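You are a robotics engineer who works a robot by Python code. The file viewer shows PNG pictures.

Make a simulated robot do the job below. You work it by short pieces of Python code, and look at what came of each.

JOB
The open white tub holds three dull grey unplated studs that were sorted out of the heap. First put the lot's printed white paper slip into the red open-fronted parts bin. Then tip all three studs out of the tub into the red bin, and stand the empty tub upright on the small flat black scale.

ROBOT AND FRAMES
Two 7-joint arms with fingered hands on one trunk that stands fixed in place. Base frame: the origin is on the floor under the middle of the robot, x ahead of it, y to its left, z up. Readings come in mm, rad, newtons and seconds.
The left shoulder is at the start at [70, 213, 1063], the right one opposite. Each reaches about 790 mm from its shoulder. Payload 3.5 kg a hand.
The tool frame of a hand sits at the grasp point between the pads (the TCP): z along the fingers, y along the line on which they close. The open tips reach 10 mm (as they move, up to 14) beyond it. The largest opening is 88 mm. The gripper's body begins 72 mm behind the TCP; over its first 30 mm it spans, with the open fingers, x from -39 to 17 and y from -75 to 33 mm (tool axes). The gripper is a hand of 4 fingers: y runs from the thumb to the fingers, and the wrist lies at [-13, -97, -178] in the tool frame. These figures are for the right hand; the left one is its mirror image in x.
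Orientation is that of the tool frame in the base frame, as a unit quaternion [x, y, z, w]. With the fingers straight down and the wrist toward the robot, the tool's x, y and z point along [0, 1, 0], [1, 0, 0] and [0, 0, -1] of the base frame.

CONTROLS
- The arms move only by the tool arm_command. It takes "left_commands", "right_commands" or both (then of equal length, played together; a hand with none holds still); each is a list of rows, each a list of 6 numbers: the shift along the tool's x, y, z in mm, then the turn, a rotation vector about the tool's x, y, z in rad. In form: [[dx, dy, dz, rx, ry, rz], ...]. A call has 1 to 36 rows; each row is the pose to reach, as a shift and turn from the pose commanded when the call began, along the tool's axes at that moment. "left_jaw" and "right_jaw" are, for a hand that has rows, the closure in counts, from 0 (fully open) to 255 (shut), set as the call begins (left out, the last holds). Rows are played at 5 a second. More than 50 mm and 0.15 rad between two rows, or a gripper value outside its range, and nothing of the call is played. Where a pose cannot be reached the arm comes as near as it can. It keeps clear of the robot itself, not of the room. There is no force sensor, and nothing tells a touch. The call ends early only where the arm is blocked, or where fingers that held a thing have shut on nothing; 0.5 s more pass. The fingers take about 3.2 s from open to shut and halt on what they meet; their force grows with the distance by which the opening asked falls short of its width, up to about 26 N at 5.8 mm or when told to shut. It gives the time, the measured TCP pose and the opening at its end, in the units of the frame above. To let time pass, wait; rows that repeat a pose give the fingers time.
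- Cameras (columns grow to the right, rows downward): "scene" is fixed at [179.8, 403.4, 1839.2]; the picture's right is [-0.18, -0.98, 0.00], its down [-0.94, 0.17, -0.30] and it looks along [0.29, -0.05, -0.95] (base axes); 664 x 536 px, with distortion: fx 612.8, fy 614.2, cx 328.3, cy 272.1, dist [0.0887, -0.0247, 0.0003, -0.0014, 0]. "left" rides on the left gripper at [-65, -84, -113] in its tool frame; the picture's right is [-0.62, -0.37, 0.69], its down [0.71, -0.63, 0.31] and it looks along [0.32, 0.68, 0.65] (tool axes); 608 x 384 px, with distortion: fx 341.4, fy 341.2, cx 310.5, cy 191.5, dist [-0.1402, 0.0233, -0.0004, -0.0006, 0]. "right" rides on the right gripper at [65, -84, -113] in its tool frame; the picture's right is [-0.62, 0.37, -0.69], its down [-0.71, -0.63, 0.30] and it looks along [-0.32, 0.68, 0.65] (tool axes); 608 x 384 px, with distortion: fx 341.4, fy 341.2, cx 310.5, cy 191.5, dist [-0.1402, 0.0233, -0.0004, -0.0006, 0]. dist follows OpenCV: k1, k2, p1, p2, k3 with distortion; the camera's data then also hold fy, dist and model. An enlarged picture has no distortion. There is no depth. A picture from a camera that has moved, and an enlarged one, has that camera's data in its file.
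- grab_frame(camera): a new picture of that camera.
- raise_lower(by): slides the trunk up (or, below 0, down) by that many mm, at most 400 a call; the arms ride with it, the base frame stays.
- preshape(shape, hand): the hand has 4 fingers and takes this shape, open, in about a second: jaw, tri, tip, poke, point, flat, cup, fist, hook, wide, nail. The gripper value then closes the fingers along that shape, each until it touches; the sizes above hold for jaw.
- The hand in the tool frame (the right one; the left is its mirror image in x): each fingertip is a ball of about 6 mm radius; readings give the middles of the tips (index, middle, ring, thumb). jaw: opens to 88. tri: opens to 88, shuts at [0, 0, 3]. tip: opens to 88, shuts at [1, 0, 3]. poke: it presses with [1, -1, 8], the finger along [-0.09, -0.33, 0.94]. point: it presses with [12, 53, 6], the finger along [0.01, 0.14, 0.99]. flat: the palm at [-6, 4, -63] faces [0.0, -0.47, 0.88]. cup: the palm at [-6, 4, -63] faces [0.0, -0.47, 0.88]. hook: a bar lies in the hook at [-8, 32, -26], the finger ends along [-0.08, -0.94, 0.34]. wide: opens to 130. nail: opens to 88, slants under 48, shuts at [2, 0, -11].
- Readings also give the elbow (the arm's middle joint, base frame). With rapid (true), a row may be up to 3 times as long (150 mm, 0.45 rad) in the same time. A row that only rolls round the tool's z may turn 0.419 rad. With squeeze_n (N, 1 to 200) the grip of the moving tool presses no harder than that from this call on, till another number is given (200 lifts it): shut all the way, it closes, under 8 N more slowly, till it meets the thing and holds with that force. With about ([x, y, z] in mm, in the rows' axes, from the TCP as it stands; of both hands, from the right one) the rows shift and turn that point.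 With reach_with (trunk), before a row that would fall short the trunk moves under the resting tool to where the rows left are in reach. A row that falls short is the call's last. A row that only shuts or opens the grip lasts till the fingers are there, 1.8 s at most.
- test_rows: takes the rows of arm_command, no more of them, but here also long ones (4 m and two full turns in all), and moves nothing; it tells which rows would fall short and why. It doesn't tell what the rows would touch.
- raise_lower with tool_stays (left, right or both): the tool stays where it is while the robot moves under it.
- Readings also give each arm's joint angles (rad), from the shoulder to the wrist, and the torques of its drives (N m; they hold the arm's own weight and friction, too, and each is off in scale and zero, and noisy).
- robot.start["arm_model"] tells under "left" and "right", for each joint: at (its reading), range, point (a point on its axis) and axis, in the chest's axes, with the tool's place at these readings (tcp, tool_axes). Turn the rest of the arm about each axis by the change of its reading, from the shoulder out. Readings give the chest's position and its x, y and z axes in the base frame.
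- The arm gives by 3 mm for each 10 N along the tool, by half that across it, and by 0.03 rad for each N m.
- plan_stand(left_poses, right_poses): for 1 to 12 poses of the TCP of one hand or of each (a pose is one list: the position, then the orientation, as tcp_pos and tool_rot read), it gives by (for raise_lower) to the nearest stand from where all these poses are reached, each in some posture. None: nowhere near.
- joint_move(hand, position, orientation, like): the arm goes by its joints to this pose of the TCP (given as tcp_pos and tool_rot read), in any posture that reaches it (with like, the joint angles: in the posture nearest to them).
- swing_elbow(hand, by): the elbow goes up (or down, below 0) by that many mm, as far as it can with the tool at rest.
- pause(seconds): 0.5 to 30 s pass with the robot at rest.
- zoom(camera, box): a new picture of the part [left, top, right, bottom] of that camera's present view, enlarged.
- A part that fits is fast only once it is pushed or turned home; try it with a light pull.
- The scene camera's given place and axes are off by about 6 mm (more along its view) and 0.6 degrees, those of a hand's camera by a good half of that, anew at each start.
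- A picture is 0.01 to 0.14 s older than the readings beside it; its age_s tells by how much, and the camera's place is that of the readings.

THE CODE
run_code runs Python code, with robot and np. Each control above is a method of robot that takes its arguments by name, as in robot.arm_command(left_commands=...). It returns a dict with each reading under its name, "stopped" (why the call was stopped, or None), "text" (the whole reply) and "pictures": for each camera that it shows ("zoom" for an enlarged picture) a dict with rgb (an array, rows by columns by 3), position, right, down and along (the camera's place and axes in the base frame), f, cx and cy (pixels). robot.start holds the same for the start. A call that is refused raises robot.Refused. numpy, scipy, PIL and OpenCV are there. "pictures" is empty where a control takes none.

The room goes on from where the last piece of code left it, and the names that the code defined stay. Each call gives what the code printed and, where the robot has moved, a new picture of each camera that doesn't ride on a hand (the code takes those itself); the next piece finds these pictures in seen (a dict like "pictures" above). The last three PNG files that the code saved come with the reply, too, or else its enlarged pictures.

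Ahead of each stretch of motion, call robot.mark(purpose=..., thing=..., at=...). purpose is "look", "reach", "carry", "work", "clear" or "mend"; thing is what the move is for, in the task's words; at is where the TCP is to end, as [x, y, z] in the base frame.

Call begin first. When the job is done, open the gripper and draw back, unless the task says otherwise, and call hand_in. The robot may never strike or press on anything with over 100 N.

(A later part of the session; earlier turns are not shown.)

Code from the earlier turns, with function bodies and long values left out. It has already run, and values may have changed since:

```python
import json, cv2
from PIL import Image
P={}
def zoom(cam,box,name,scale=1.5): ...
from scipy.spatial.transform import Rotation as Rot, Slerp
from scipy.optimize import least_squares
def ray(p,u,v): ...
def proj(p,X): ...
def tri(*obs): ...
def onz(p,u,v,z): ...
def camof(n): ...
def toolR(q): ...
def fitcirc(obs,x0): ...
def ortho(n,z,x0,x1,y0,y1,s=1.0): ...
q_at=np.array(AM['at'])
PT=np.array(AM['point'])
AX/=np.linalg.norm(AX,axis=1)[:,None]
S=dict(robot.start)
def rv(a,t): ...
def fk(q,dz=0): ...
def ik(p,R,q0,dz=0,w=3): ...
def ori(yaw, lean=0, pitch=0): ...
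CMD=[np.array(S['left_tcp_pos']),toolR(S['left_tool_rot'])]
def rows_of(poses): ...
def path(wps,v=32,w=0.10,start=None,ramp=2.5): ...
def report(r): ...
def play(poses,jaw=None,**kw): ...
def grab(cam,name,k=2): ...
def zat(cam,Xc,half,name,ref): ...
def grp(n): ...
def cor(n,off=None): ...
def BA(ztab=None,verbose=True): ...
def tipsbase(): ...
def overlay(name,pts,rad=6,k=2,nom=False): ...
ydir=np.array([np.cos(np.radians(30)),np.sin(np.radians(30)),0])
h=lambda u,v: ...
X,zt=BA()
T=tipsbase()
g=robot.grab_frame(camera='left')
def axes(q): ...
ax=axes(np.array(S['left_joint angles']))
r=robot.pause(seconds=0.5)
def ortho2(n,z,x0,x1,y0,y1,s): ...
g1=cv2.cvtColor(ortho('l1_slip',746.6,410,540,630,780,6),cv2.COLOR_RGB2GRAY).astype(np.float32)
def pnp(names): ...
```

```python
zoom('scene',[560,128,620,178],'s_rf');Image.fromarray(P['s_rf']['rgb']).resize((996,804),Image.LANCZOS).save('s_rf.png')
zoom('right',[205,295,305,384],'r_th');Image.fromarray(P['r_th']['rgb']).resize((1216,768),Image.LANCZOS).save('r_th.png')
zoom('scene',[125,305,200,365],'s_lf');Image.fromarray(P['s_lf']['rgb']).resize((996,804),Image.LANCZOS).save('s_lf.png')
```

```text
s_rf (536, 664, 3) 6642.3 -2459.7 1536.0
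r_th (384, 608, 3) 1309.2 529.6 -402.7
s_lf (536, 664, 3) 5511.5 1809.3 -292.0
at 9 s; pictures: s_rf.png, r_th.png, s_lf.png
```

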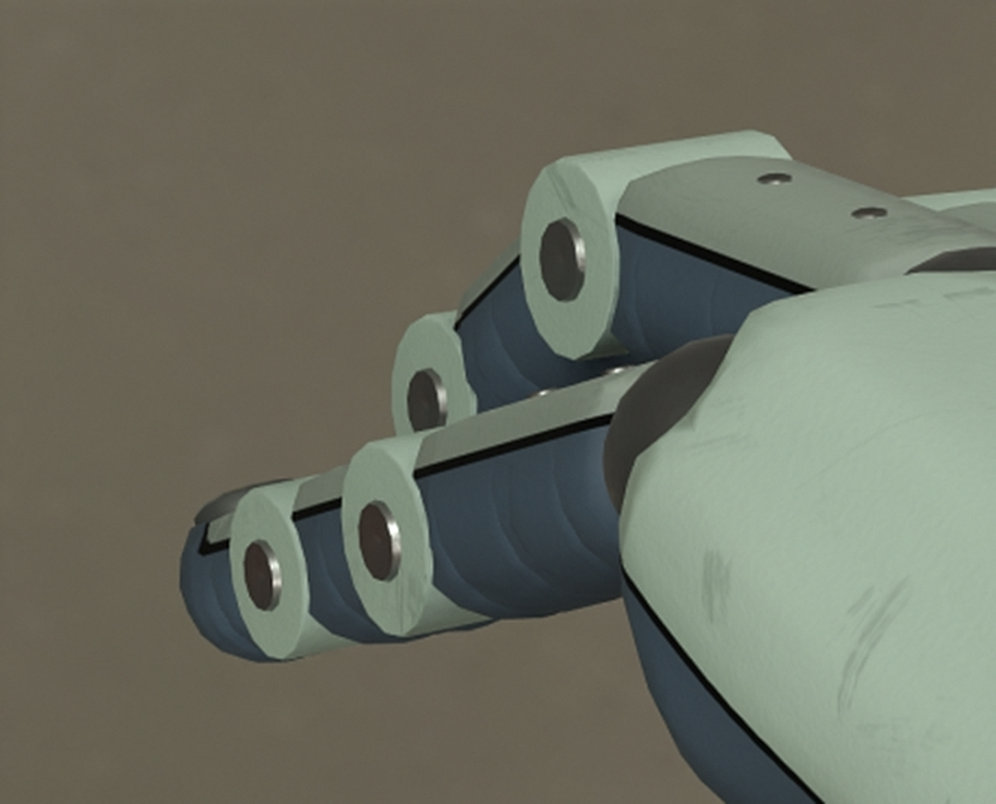

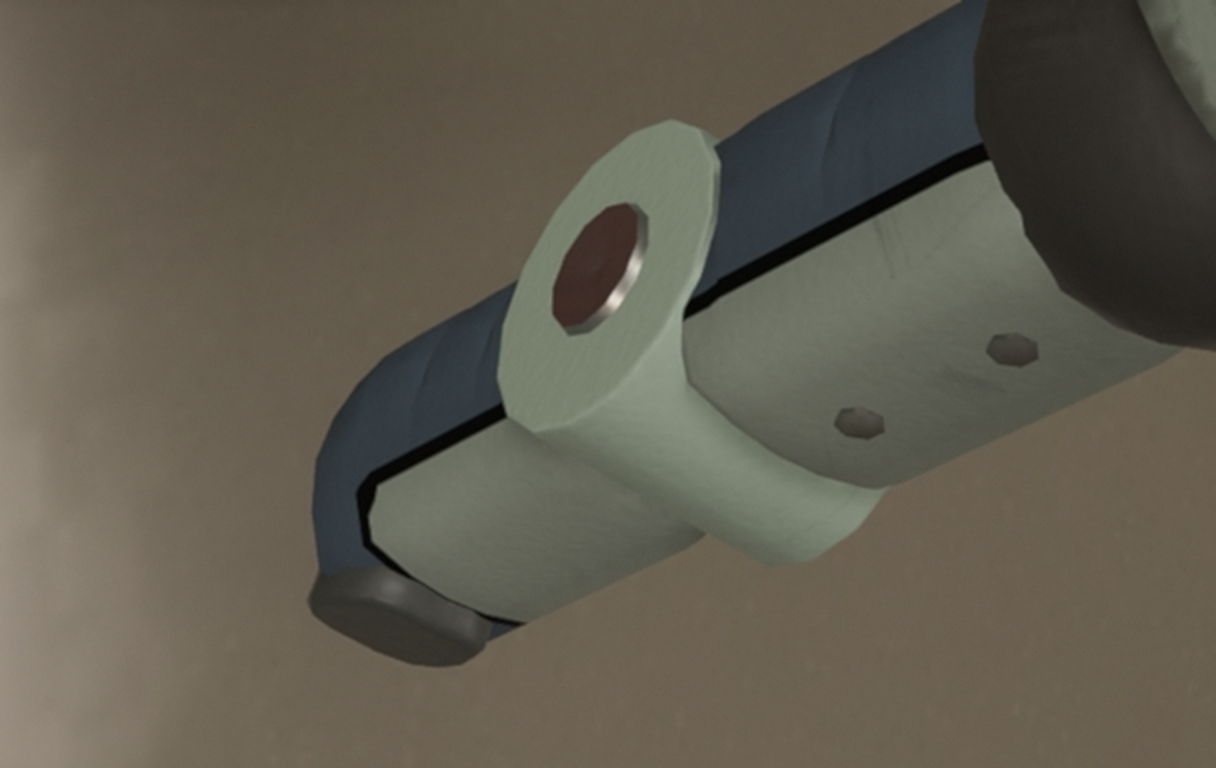

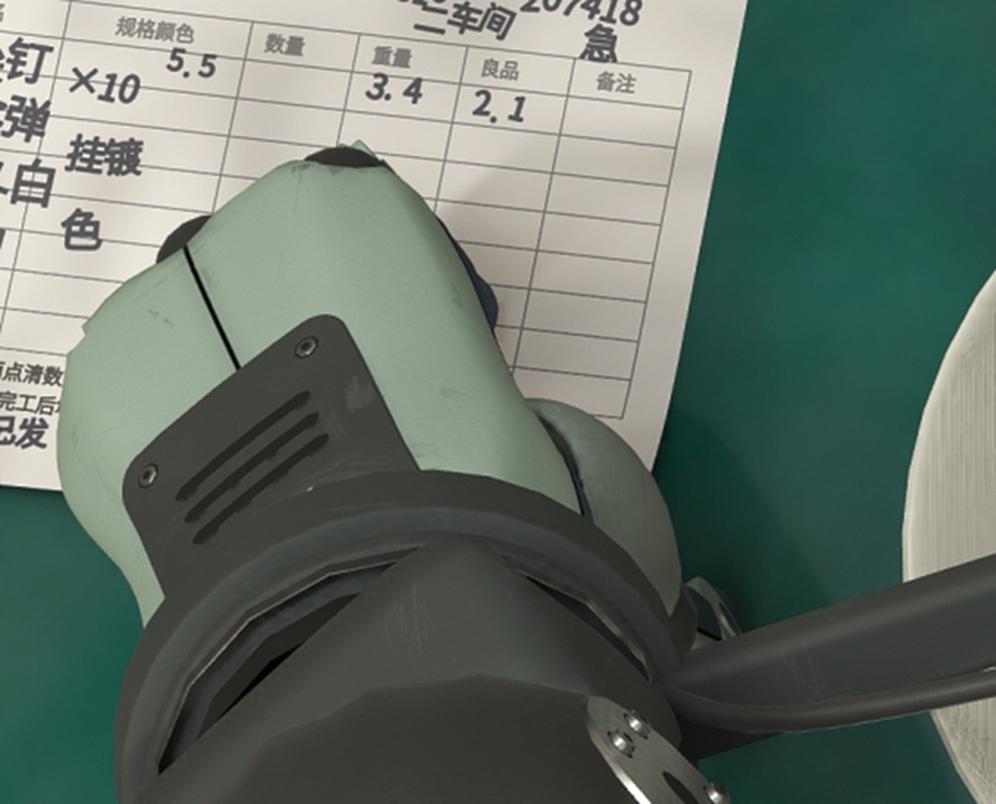

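```python
p=CMD[0]+[0,0,0.5]+0.7*ydir
ps=path([(p,ori(30,5,-4))],w=0.06)
r=play(ps+[ps[-1]],jaw=165,squeeze_n=15)
grab('left','L6');T=tipsbase()
zoom('left',[230,110,390,290],'l6_b');Image.fromarray(P['l6_b']['rgb']).resize((1216,768),Image.LANCZOS).save('l6_b.png')
zoom('scene',[110,295,270,385],'s6')
```

```text
t 10.4 stopped None tcp [425.9, 666.2, 758.0] cmd [427.5 669.4 755. ] rot err deg [-0.   0.2  0.2] open 15.8
 q [2.0, 0.841, -0.752, 1.08, -0.681, -0.143, -0.023] tau [8.36, -4.17, -2.41, -5.22, -0.02, 0.12, 0.02] elbow [242.0, 444.6, 1122.6] chest [2.2, 2.7, 1061.8]
 tips [[-1.3, 5.6, -0.6], [7.0, -3.4, -45.9], [21.5, -5.5, -51.5], [-1.3, -9.2, 1.0]] 
 tips base [[431.4, 667.9, 758.3], [420.3, 675.5, 803.3], [411.3, 687.5, 807.8], [418.6, 660.4, 757.8]]
l6_b (384, 608, 3) 714.5 304.9 173.3
s6 (536, 664, 3) 2581.4 908.4 -15.7
at 11 s; pictures: scene, L6.png, l6_b.png, s6.png
```

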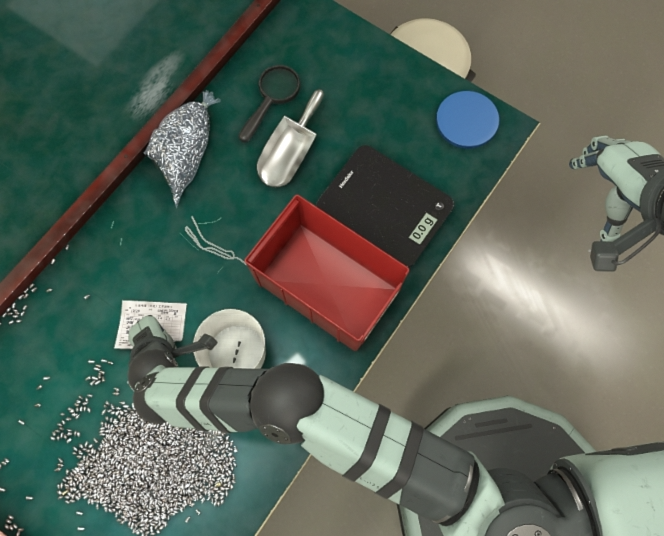

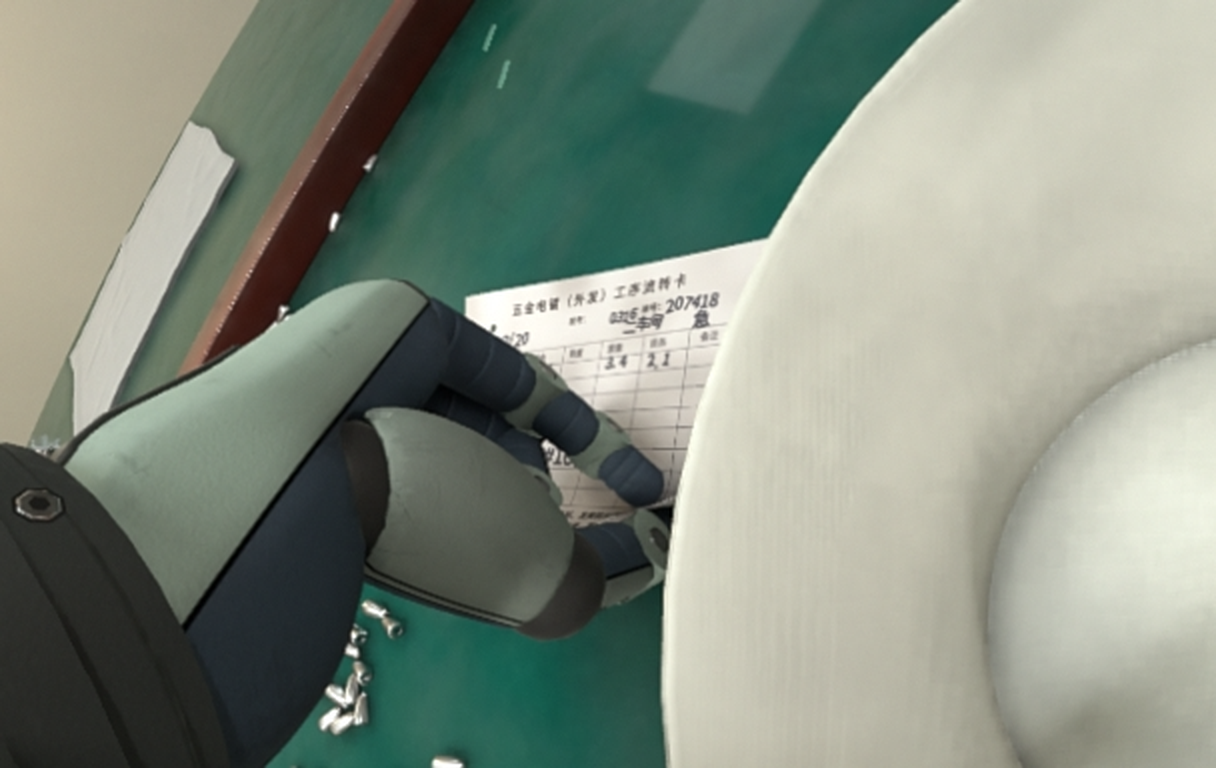

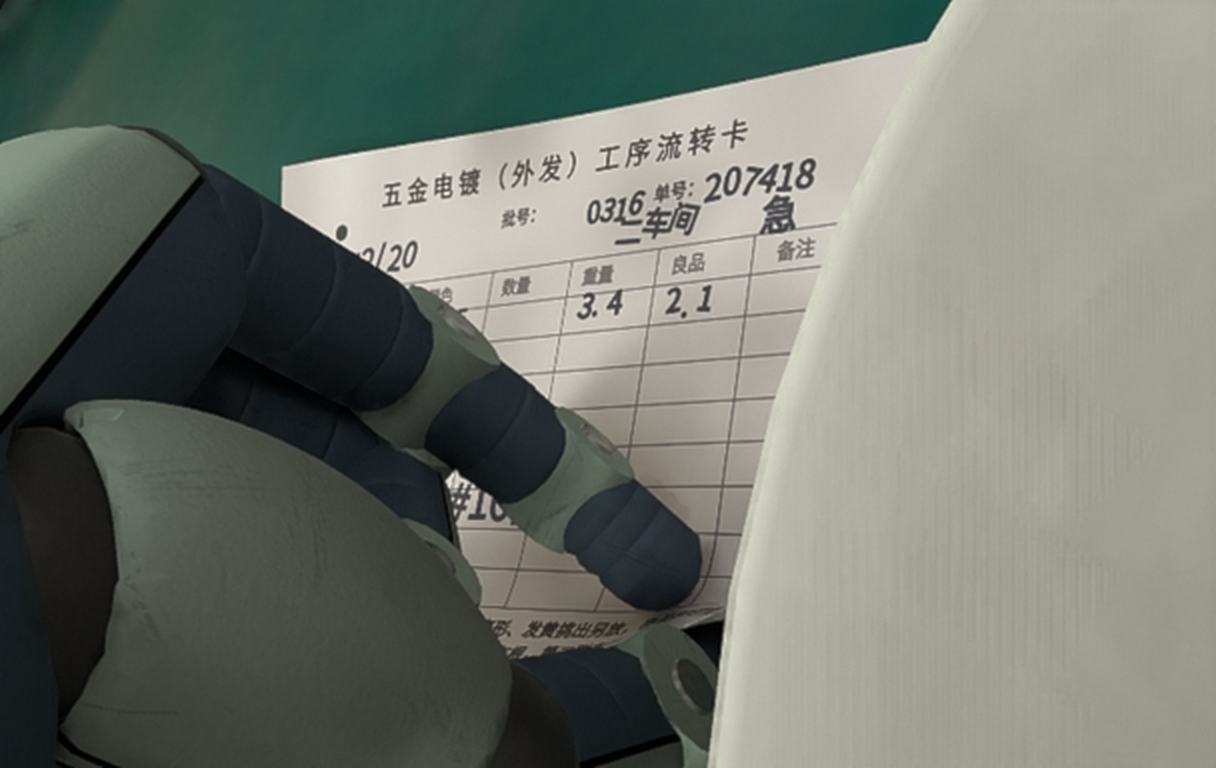

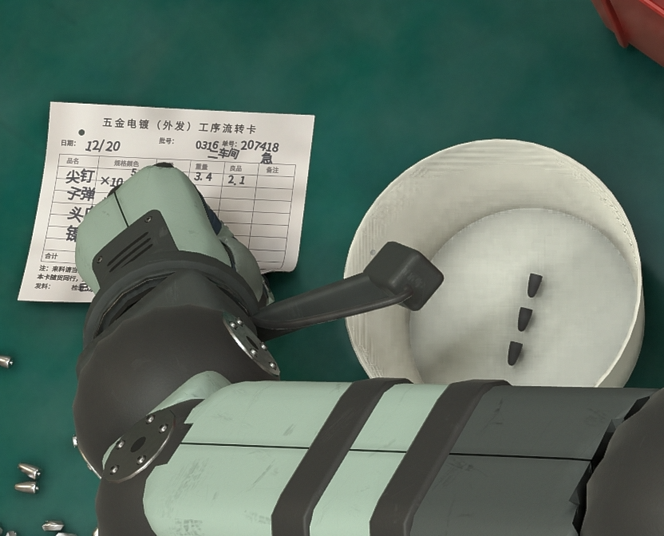

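```python
r=play([tuple(CMD)],jaw=255,squeeze_n=15)
grab('left','L7')
zoom('left',[270,200,370,300],'l7_b');Image.fromarray(P['l7_b']['rgb']).resize((1216,768),Image.LANCZOS).save('l7_b.png')
zoom('scene',[110,295,270,385],'s7')
```

```text
t 11.7 stopped None tcp [426.6, 666.0, 758.3] cmd [427.5 669.4 755. ] rot err deg [-0.1  0.1  0.2] open 8.5
 q [2.0, 0.841, -0.752, 1.079, -0.679, -0.145, -0.021] tau [7.12, -3.46, -1.29, -4.18, 0.03, 0.31, -0.01] elbow [242.0, 444.6, 1122.6] chest [1.8, 2.3, 1061.9]
 tips [[-2.3, 4.2, 1.5], [7.0, -3.0, -48.1], [20.7, -4.4, -53.0], [1.5, -4.3, -0.9]] 
 tips base [[431.4, 665.9, 756.7], [421.3, 675.7, 805.7], [413.3, 687.4, 809.5], [422.1, 665.3, 759.4]]
l7_b (384, 608, 3) 1282.6 267.2 -32.0
s7 (536, 664, 3) 2581.4 908.4 -15.7
at 12 s; pictures: scene, L7.png, l7_b.png, s7.png
```

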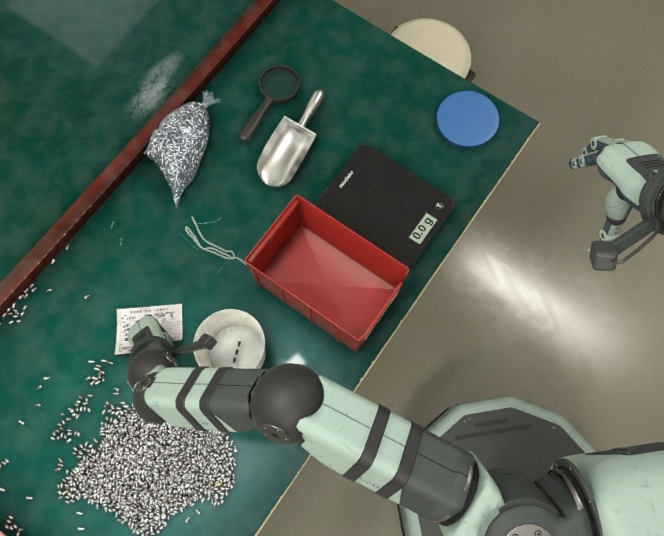

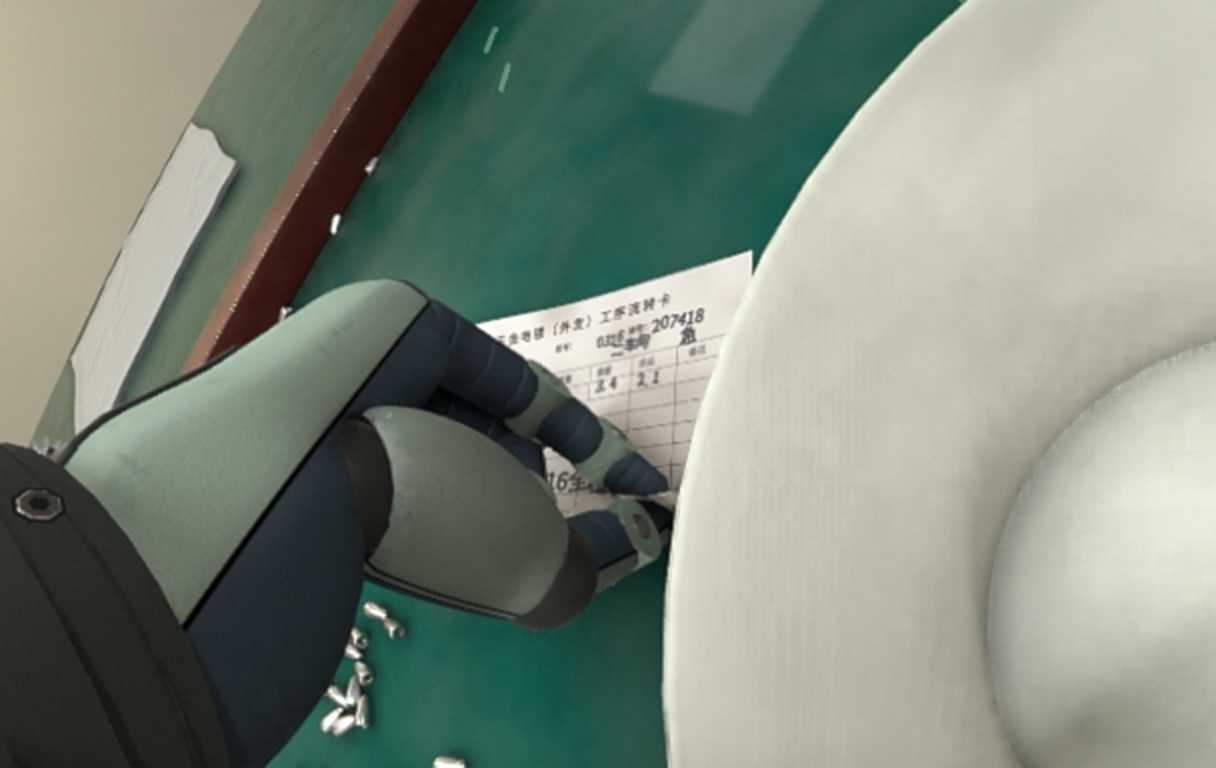

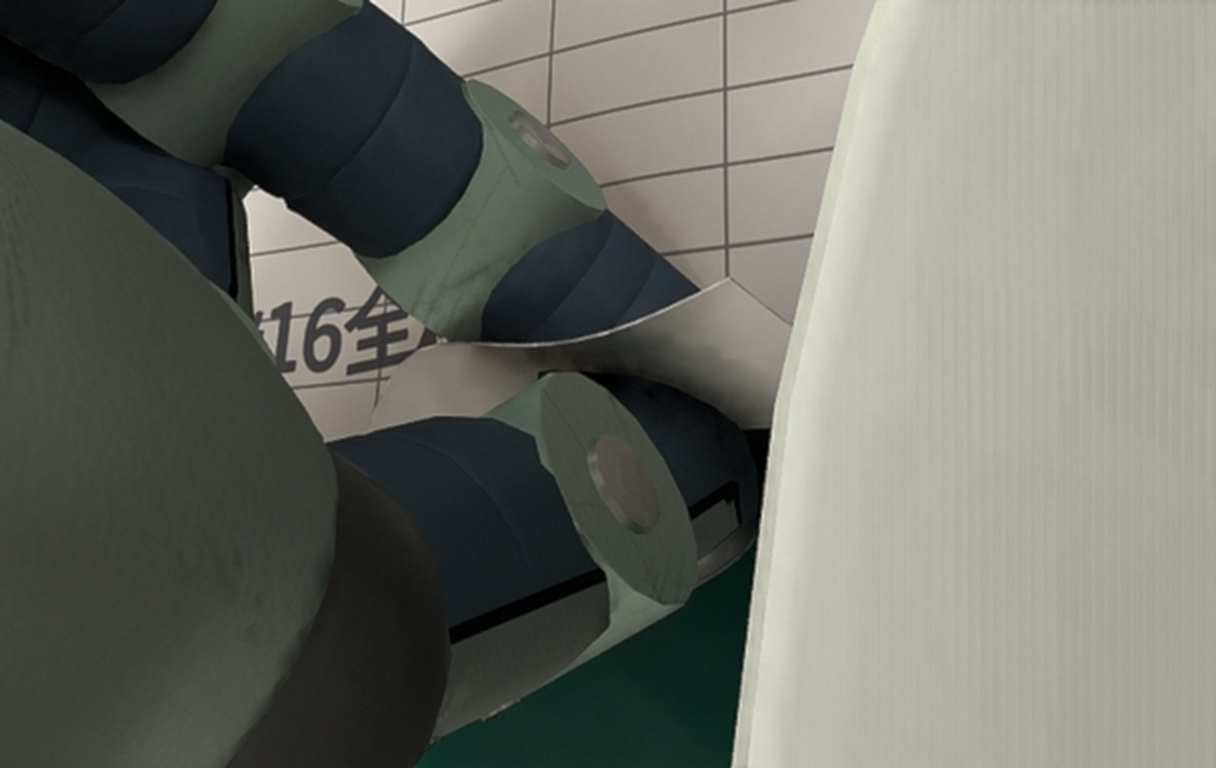

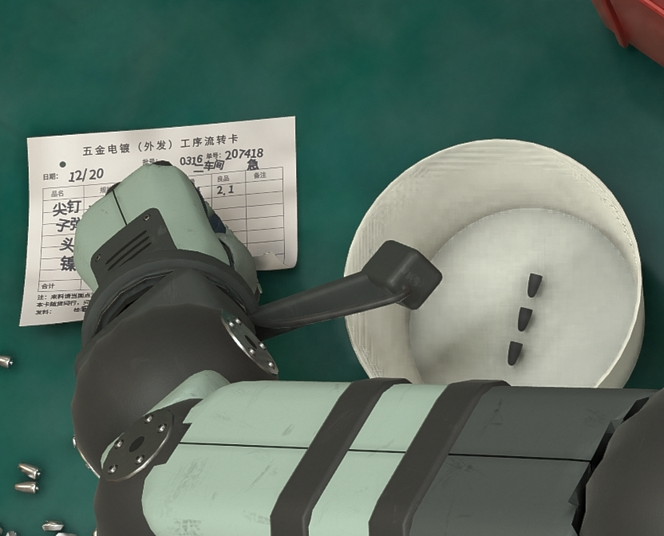

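```python
robot.mark(purpose='carry',thing='printed white paper slip',at=[450,335,850])
ps=path([(CMD[0]+[3,2,35],ori(30,5,-2)),((455,680,880),ori(33,3,8)),((465,625,1010),ori(35,0,20))],v=24,ramp=3.5)
r=play(ps)
grab('left','L8')
zoom('scene',[60,220,280,400],'s8')
```

```text
t 15.7 stopped None tcp [464.4, 622.4, 1010.2] cmd [ 465.  625. 1010.] rot err deg [ 0.  -0.3  0.3] open 1.9
 q [2.574, 0.279, -1.115, 1.681, -0.618, 0.141, 0.005] tau [9.31, -5.85, -3.95, -6.21, -0.1, 0.37, -0.02] elbow [229.9, 320.1, 1292.0] chest [2.5, 2.7, 1062.2]
 tips [[-2.0, 3.3, 2.4], [7.3, -2.5, -48.8], [20.8, -2.8, -55.8], [2.1, -4.5, 1.5]] 
 tips base [[468.8, 623.0, 1009.1], [444.5, 617.7, 1055.2], [434.6, 627.3, 1061.6], [460.2, 622.0, 1007.2]]
s8 (536, 664, 3) 1836.4 798.9 155.6
at 16 s; pictures: scene, L8.png, s8.png
```

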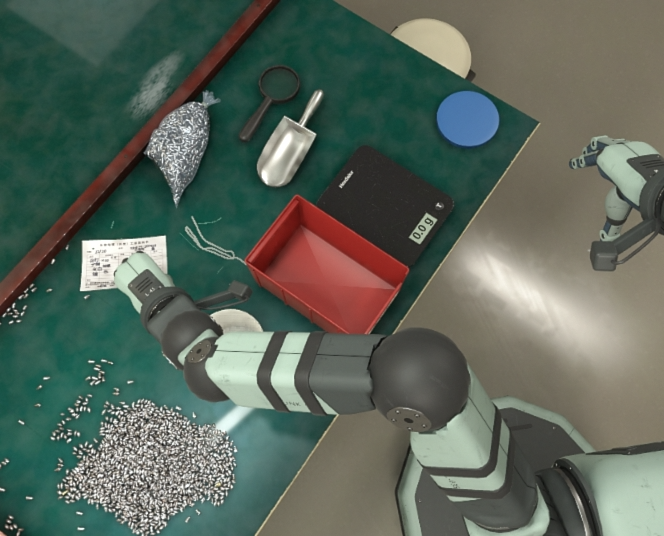

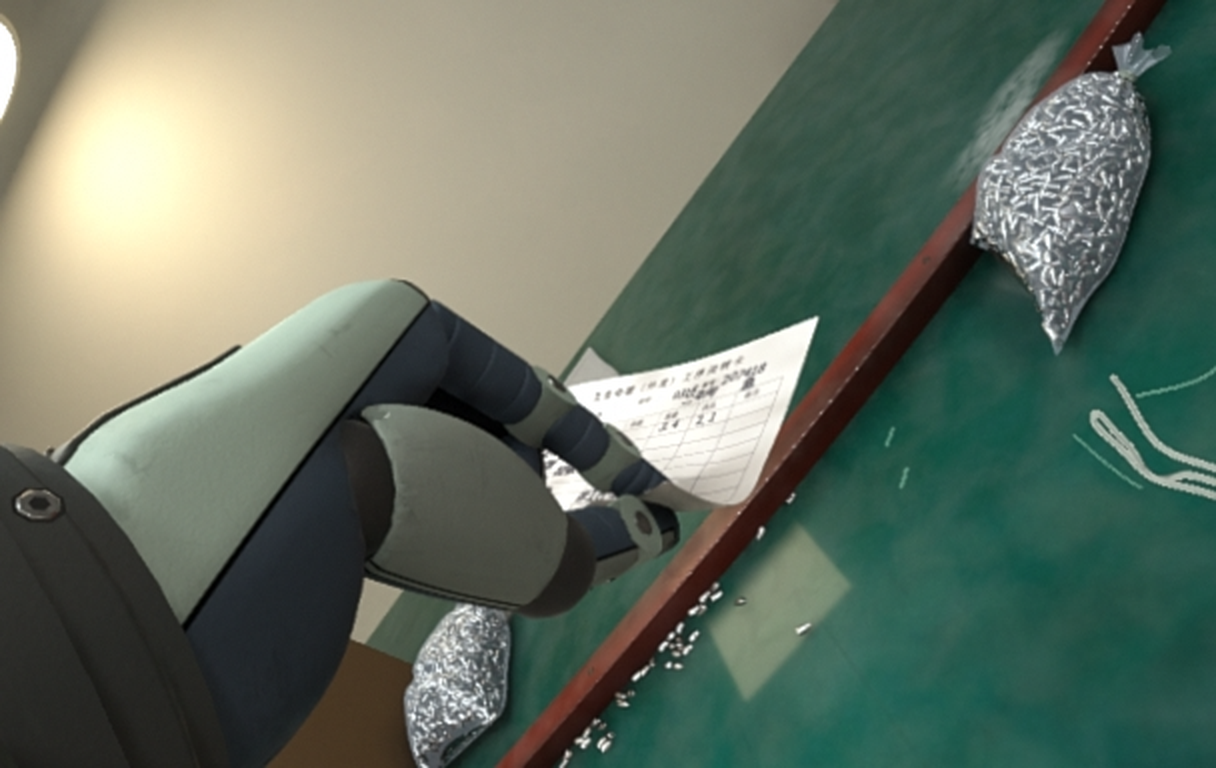

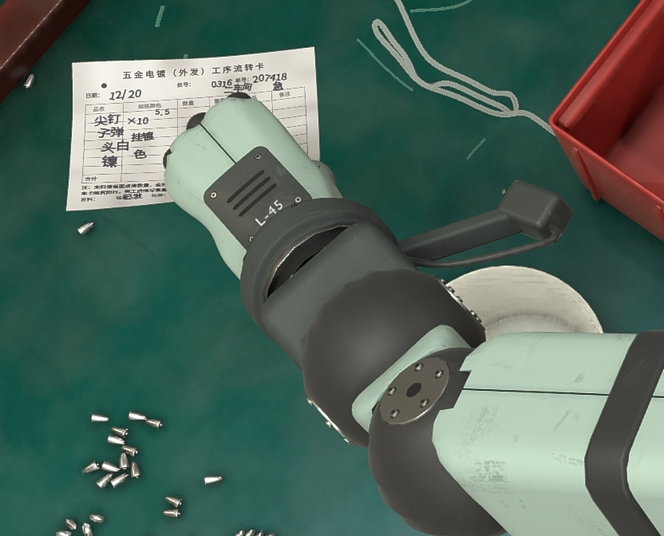

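```python
TR,e=tri((cor('s8'),314.5,47),(cor('L8'),*h(819,317)));print(TR,e)
for n,a,b in [('3.4?',(272,75),(757,372)),('ji',(278,87),(748,388))]: print(n,tri((cor('s8'),*a),(cor('L8'),*h(*b))))
def atdist(o,d,Pn,L):
    b=(Pn-o)@d;c=np.sum((Pn-o)**2)-L*L;s=np.sqrt(max(b*b-c,0));return o+d*(b-s),o+d*(b+s)
tp=np.array(S['left_tcp_pos']);Rm=toolR(S['left_tool_rot'])
for TL in atdist(*ray(cor('s8'),73,62),TR,114.5):
    print('TL',TL,proj(cor('L8'),TL)*2,np.linalg.norm(TL-tp))
    for BL in atdist(*ray(cor('s8'),67,211),TL,89): print('   BL',BL,proj(cor('L8'),BL)*2,np.linalg.norm(BL-TR),np.linalg.norm(BL-tp))
zoom('left',[250,140,430,280],'l8_b');Image.fromarray(P['l8_b']['rgb']).resize((1216,768),Image.LANCZOS).save('l8_b.png')
U=np.array([1,1,0])/2**.5;V=np.array([-1,1,0])/2**.5
bFL=tri((cor('s_bin'),340,490),(cor('l_bin'),460,331))[0]
for k,v in dict(bR=X['bin_backR'],bL=X['bin_backL'],fR=X['bin_frontR'],fL=bFL,floor=X['bin_floor_backR'],lip=tri((cor('s_bin'),442,355),(cor('l_bin'),468,194))[0]).items(): print(k,v,v@U,v@V)
```

```text
[531.  601.8 986.3] [0.4 0.4]
3.4? (array([520.1, 623.6, 986.3]), array([0.1, 0.1]))
ji (array([511. , 620.3, 991. ]), array([0.5, 0.5]))
TL [ 519.3  700.5 1043.2] [[477.4 360.7]] 100.9567971924141
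   BL [ 436.5  694.6 1075.3] [[270.7 538.8]] 159.60681897828402 101.15630859778848
   BL [470.2 732.1 976. ] [[546.1 581. ]] 144.17272794955005 115.01109981001213
TL [ 535.8  714.7 1004.6] [[561.4 390.1]] 116.81050082751744
   BL [ 451.2  710.9 1032. ] [[414.7 562.2]] 142.7571420346009 92.13477424827714
   BL [482.2 745.4 940.6] [[607.6 589. ]] 158.4655782924228 142.45006616952813
l8_b (384, 608, 3) 911.8 221.6 140.5
bR [612.6 398.6 874.6] 715.0160644019529 -151.2732332072213
bL [509.3 500.3 874.5] 713.8520529904997 -6.33791946566148
fR [453.8 235.5 868.9] 487.4026629032584 -154.36659346495026
fL [349.3 339.  870.4] 486.7104282560616 -7.239773258584729
floor [604.1 399.1 758.1] 709.3711976544012 -144.9918427871676
lip [449.6 240.9 803.9] 488.24497495624985 -147.56764776254593
at 16 s; pictures: l8_b.png
```

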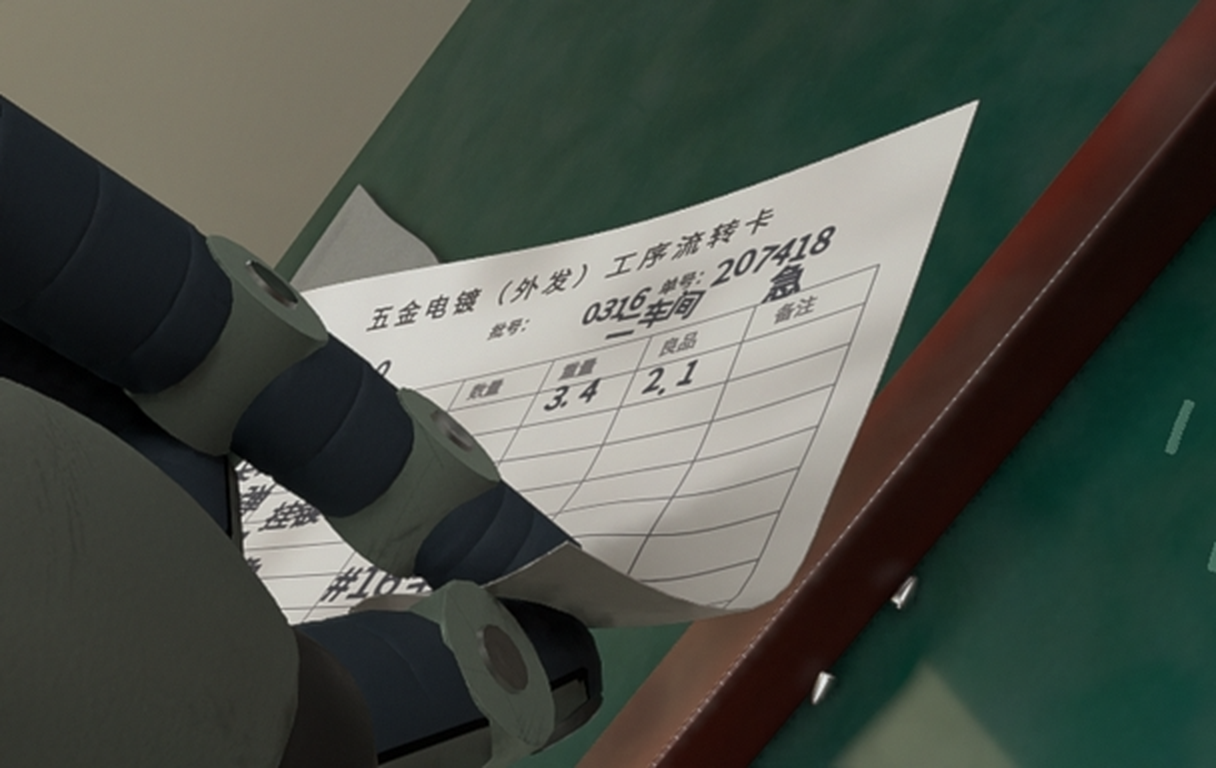

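```python
SH=(np.array([TR,[535.5,714,1006],[452,712,1028],[452,600,998]])-tp)@Rm;print(SH)
HB=np.array([[0,0,0,11],[-8,35,-55,13],[-5,25,-25,10],[10,35,-58,14],[28,32,-58,14],[20,22,-30,17],[10,5,-82,30],[11,-22,-95,33],[-3,-32,-60,20],[0,-33,-35,13],[0,-20,-15,10],[13,-45,-110,39],[13,-64,-134,39],[13,-97,-178,42],[-72,-92,-122,25],[-40,-72,-118,14]],float)
BIN=dict(u0=484,u1=717,v0=-156,v1=-4,zt=876,zf=806,zb=753)
def boxd(Q,lo,hi): return np.linalg.norm(np.maximum(np.maximum(np.array(lo)-Q,Q-np.array(hi)),0),axis=-1)
def uvz(Pw): return np.stack([Pw@U,Pw@V,Pw[...,2]],-1)
def W(u,v,z): return u*U+v*V+np.array([0,0,z])
def bind(Pw):
    Q=uvz(Pw);b=BIN
    return np.min([boxd(Q,[b['u0'],b['v0'],740],[b['u1'],b['v0']+8,b['zt']]),boxd(Q,[b['u0'],b['v1']-8,740],[b['u1'],b['v1'],b['zt']]),boxd(Q,[b['u1']-16,b['v0'],740],[b['u1'],b['v1'],b['zt']]),boxd(Q,[b['u0'],b['v0'],740],[b['u0']+7,b['v1'],b['zf']])],0)
def handclr(p,R): return (bind(p+HB[:,:3]@R.T)-HB[:,3]).min()
res=[]
for yaw in(-5,5,10,15,20):
  for lean in(-10,0,10,20):
    for pitch in(-10,0,10):
      R=ori(yaw,lean,pitch);sh=uvz(SH@R.T);vc=-80-(sh[:,1].max()+sh[:,1].min())/2;wd=np.ptp(sh[:,1])
      if wd>124: continue
      vc-=max(0,(118-wd)/2)
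      for u in(560,):
        z=900
        while handclr(W(u,vc,z-2),R)>10 and z-2+sh[:,2].min()>757: z-=2
        res.append((round(z+sh[:,2].mean()),yaw,lean,pitch,u,round(vc),z,round(wd),(z+sh[:,2]).round().tolist(),(u+sh[:,0]).round().tolist()))
for a in sorted(res)[:16]: print(a)
```

```text
[[-54.8  32.2  37.3]
 [ 34.9 102.5  41.7]
 [ 80.7  44.5  -3. ]
 [-11.3 -25.7   3.7]]
(784, 20, 0, 0, 560, -76, 804, 118, [767.0, 762.0, 807.0, 800.0], [566.0, 668.0, 634.0, 532.0])
(786, 15, -10, -10, 560, -86, 810, 98, [759.0, 758.0, 819.0, 809.0], [557.0, 663.0, 640.0, 532.0])
(786, 15, 0, 0, 560, -75, 806, 111, [769.0, 764.0, 809.0, 802.0], [561.0, 666.0, 639.0, 532.0])
(786, 20, -10, -10, 560, -86, 810, 105, [759.0, 758.0, 819.0, 809.0], [561.0, 664.0, 636.0, 532.0])
(787, -5, -10, 0, 560, -84, 804, 72, [758.0, 769.0, 821.0, 798.0], [544.0, 658.0, 649.0, 535.0])
(787, 5, -10, 0, 560, -82, 804, 89, [758.0, 769.0, 821.0, 798.0], [554.0, 665.0, 645.0, 534.0])
(787, 10, -10, 0, 560, -82, 804, 97, [758.0, 769.0, 821.0, 798.0], [559.0, 668.0, 642.0, 533.0])
(787, 15, -10, 0, 560, -82, 804, 103, [758.0, 769.0, 821.0, 798.0], [564.0, 670.0, 638.0, 532.0])
(787, 20, -10, 0, 560, -82, 804, 109, [758.0, 769.0, 821.0, 798.0], [569.0, 670.0, 634.0, 532.0])
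(787, 20, -10, 10, 560, -79, 798, 114, [758.0, 781.0, 822.0, 788.0], [576.0, 675.0, 630.0, 533.0])
(788, 5, 0, 0, 560, -76, 808, 96, [771.0, 766.0, 811.0, 804.0], [549.0, 661.0, 646.0, 533.0])
(788, 10, 0, 0, 560, -76, 808, 104, [771.0, 766.0, 811.0, 804.0], [555.0, 664.0, 643.0, 532.0])
(790, -5, 0, -10, 560, -84, 816, 72, [774.0, 757.0, 811.0, 817.0], [534.0, 647.0, 650.0, 535.0])
(790, -5, 0, 0, 560, -79, 810, 78, [773.0, 768.0, 813.0, 806.0], [539.0, 653.0, 650.0, 535.0])
(790, 5, 0, -10, 560, -81, 816, 92, [774.0, 757.0, 811.0, 817.0], [544.0, 654.0, 646.0, 533.0])
(790, 10, 0, -10, 560, -80, 816, 100, [774.0, 757.0, 811.0, 817.0], [549.0, 657.0, 643.0, 532.0])
at 16 s; pictures: none, as the robot has not moved
```

```python
Rb=ori(13,-3,0)
ps=path([((460,470,990),ori(22,-1,9)),(W(565,-72,960),Rb),(W(565,-77,930),Rb)],v=28,ramp=3)
print(robot.test_rows(left_commands=rows_of(ps))['text'])
r=play(ps)
grab('left','L9')
zoom('scene',[215,175,435,365],'s9')
tp=np.array(S['left_tcp_pos']);Rm=toolR(S['left_tool_rot']);overlay('s9',tp+SH@Rm.T,rad=2,k=1.5);overlay('L9',tp+SH@Rm.T,rad=2)
```

```text
every row is in reach
left fingertips at the last pose, as now bent (base frame): [[457.0, 342.0, 929.0], [450.0, 347.0, 980.0], [446.0, 360.0, 987.0], [449.0, 344.0, 930.0]]
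t 19.0 stopped None tcp [453.8, 344.1, 932.0] cmd [454.  345.1 930. ] rot err deg [-0.  -0.1 -0.2] open 2.4
 q [2.639, -0.248, -0.733, 2.224, -0.576, 0.075, -0.035] tau [9.01, -0.85, -4.32, -5.32, 0.0, 0.55, 0.02] elbow [230.8, 157.7, 1306.5] chest [2.1, 1.2, 1063.6]
 tips [[-2.0, 3.3, 2.4], [7.3, -2.5, -48.8], [20.8, -2.8, -55.8], [2.1, -4.5, 1.5]] 
 tips base [[457.4, 343.0, 929.5], [450.3, 348.2, 981.1], [447.0, 360.9, 988.8], [448.9, 345.2, 930.6]]
s9 (536, 664, 3) 1737.0 341.0 274.0
at 20 s; pictures: scene, s9.png, L9.png
```

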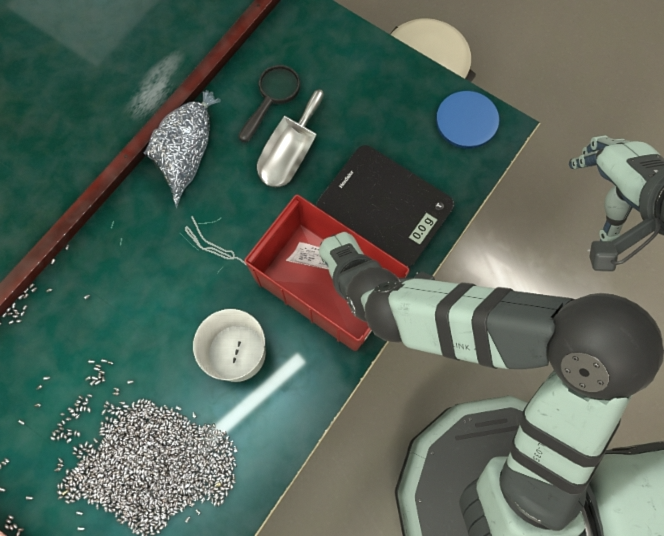

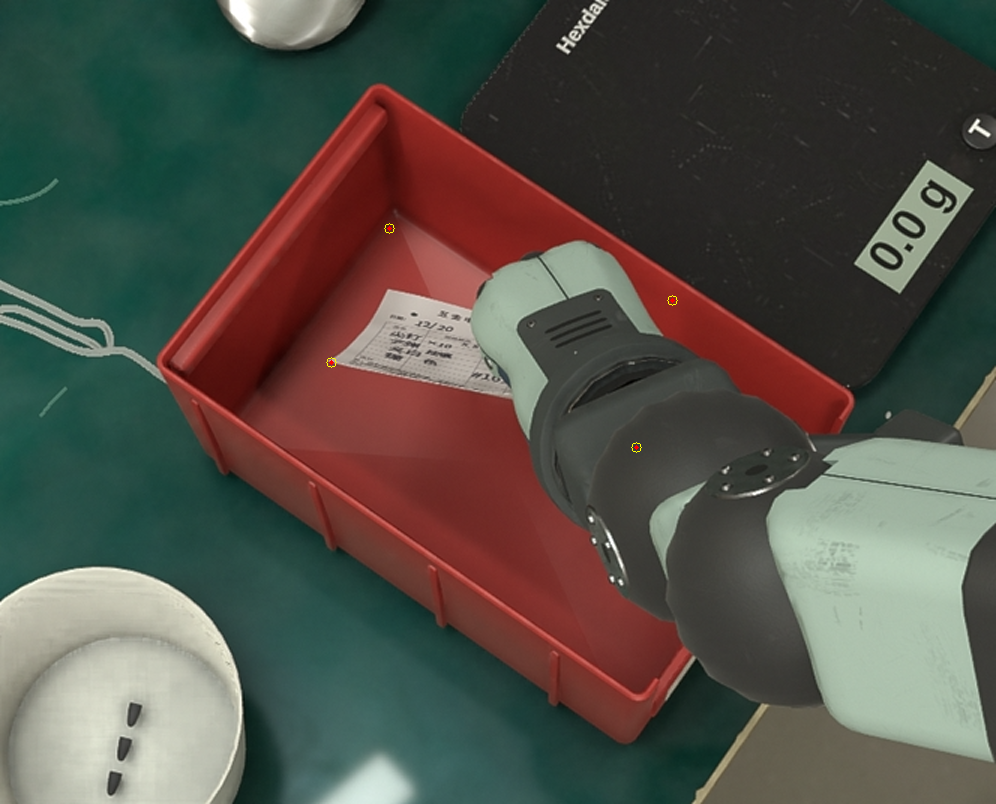

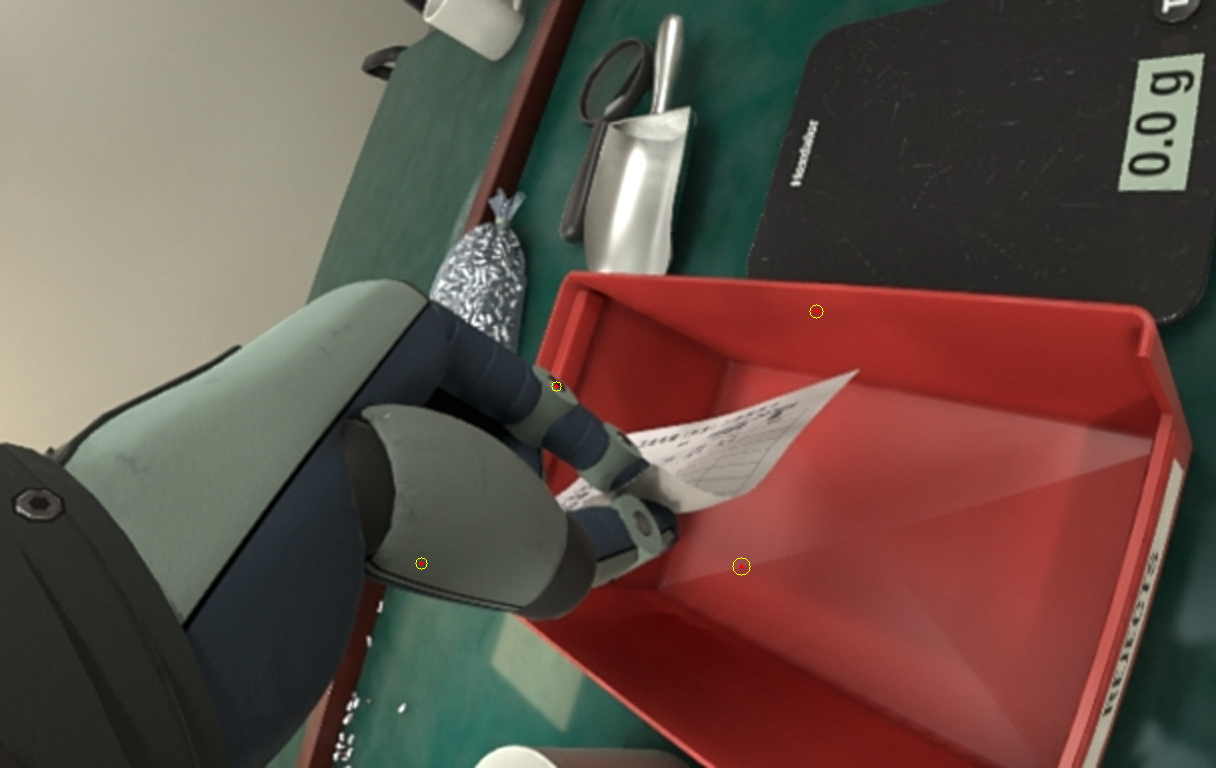

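```python
print([uvz(a) for a in atdist(*ray(cor('s9'),388/1.5,291/1.5),tp,119)],[uvz(a) for a in atdist(*ray(cor('L9'),*h(859,370)),tp,76)])
Rb2=ori(20,-1,6)
ps=path([(W(568,-78,850),ori(16,-2,2)),(W(560,-75,803),Rb2)],v=16,ramp=3)
print([round(handclr(*a)) for a in ps])
assert min(handclr(*a) for a in ps)>7
r=play(ps)
grab('left','L10')
zoom('scene',[215,175,435,365],'s10')
```

```text
[array([ 619.8,  -43.5, 1031.6]), array([662.5, -85.4, 865.5])] [array([ 502.4, -110.8,  961.3]), array([ 555.4, -128.2,  876. ])]
[71, 66, 60, 52, 47, 40, 37, 29, 16, 8, 4]
Traceback (most recent call last):
  File "code29", line 5, in <module>
    assert min(handclr(*a) for a in ps)>7
           ^^^^^^^^^^^^^^^^^^^^^^^^^^^^^^
AssertionError
at 20 s; pictures: none, as the robot has not moved
```

```python
Rb2=ori(18,-2,0)
ps=path([(W(566,-78,850),ori(16,-2,0)),(W(560,-77,808),Rb2)],v=16,ramp=3)
print([round(handclr(*a)) for a in ps])
assert min(handclr(*a) for a in ps)>9
r=play(ps)
grab('left','L10')
zoom('scene',[215,175,435,365],'s10')
```

```text
[71, 67, 61, 53, 48, 42, 38, 33, 26, 20, 17]
t 24.1 stopped None tcp [449.8, 338.6, 809.5] cmd [450.4 341.5 808. ] rot err deg [ 0.  -0.2  0.3] open 2.7
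 q [2.3, -0.169, -0.595, 2.227, -0.449, 0.459, 0.105] tau [11.5, -0.54, -4.37, -2.22, 0.03, 0.31, -0.02] elbow [304.9, 182.4, 1242.0] chest [2.3, 1.5, 1063.6]
 tips [[-2.0, 3.3, 2.4], [7.3, -2.5, -48.8], [20.8, -2.8, -55.8], [2.1, -4.5, 1.5]] 
 tips base [[453.5, 337.8, 807.0], [445.7, 343.3, 858.5], [441.4, 355.9, 865.9], [444.9, 339.3, 808.1]]
s10 (536, 664, 3) 1737.0 341.0 274.0
at 24 s; pictures: scene, L10.png, s10.png
```

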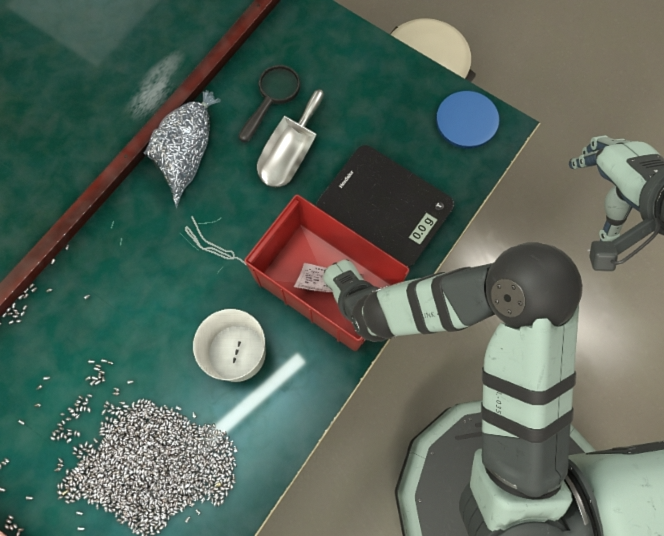

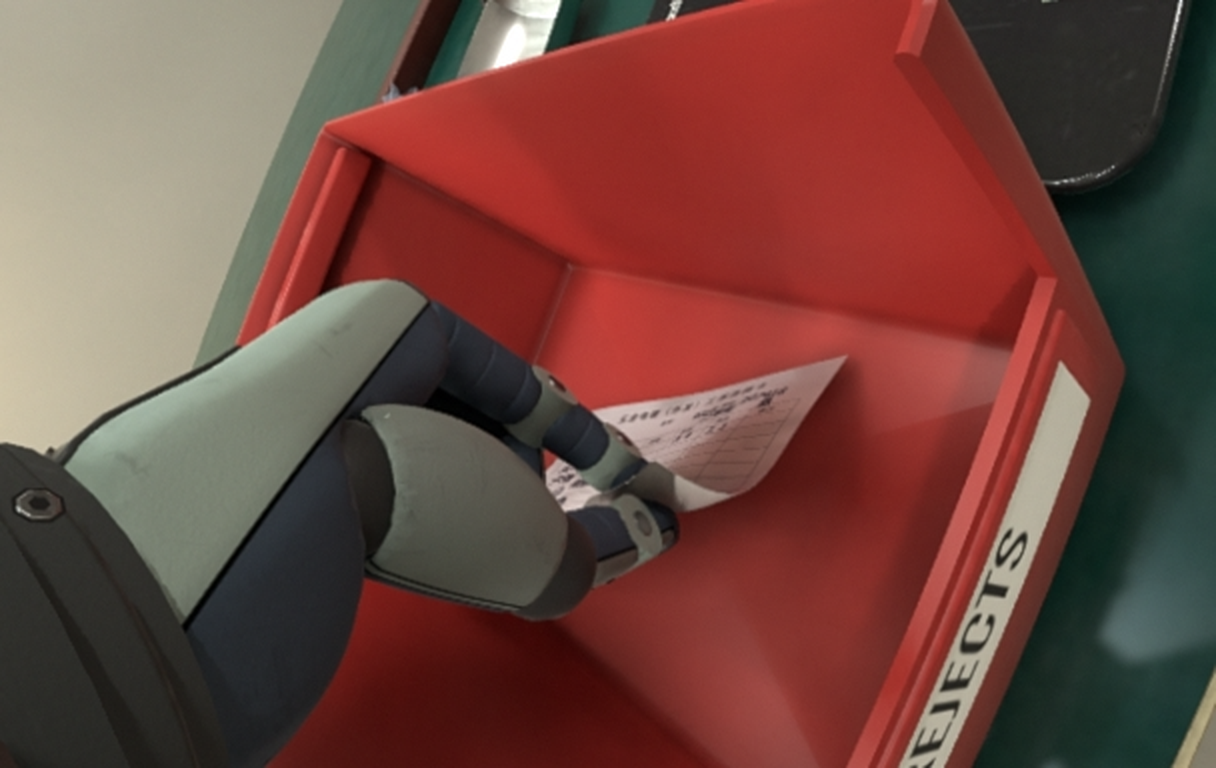

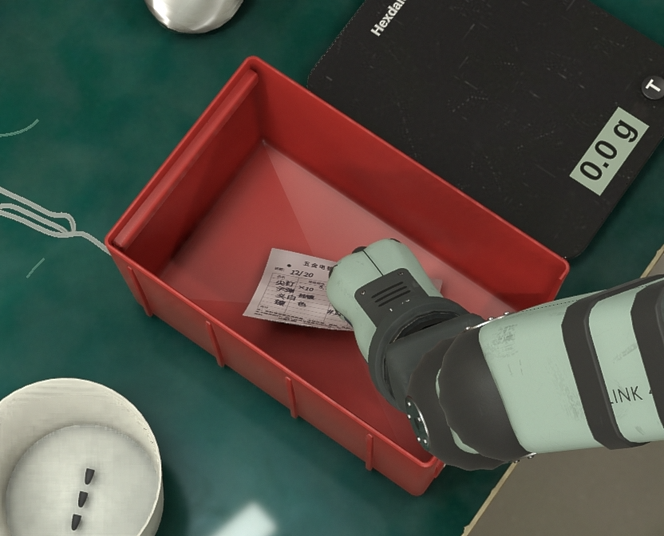

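```python
robot.mark(purpose='clear',thing='printed white paper slip',at=[440,350,930])
r=play([tuple(CMD)],jaw=120)
grab('left','L11')
zoom('scene',[215,175,435,365],'s11')
```

```text
t 25.3 stopped None tcp [449.8, 338.5, 809.7] cmd [450.4 341.5 808. ] rot err deg [ 0.  -0.2  0.3] open 46.0
 q [2.302, -0.169, -0.595, 2.227, -0.449, 0.457, 0.105] tau [10.94, -0.7, -4.33, -2.56, 0.09, 0.29, 0.0] elbow [304.9, 182.4, 1242.0] chest [2.3, 1.4, 1063.6]
 tips [[0.5, 29.9, 2.7], [7.0, -2.8, -39.6], [21.2, -6.7, -45.5], [-0.1, -30.6, 1.8]] 
 tips base [[478.1, 348.2, 807.0], [445.4, 343.1, 849.5], [437.4, 355.3, 855.9], [420.7, 329.1, 807.9]]
s11 (536, 664, 3) 1737.0 341.0 274.0
at 25 s; pictures: scene, L11.png, s11.png
```

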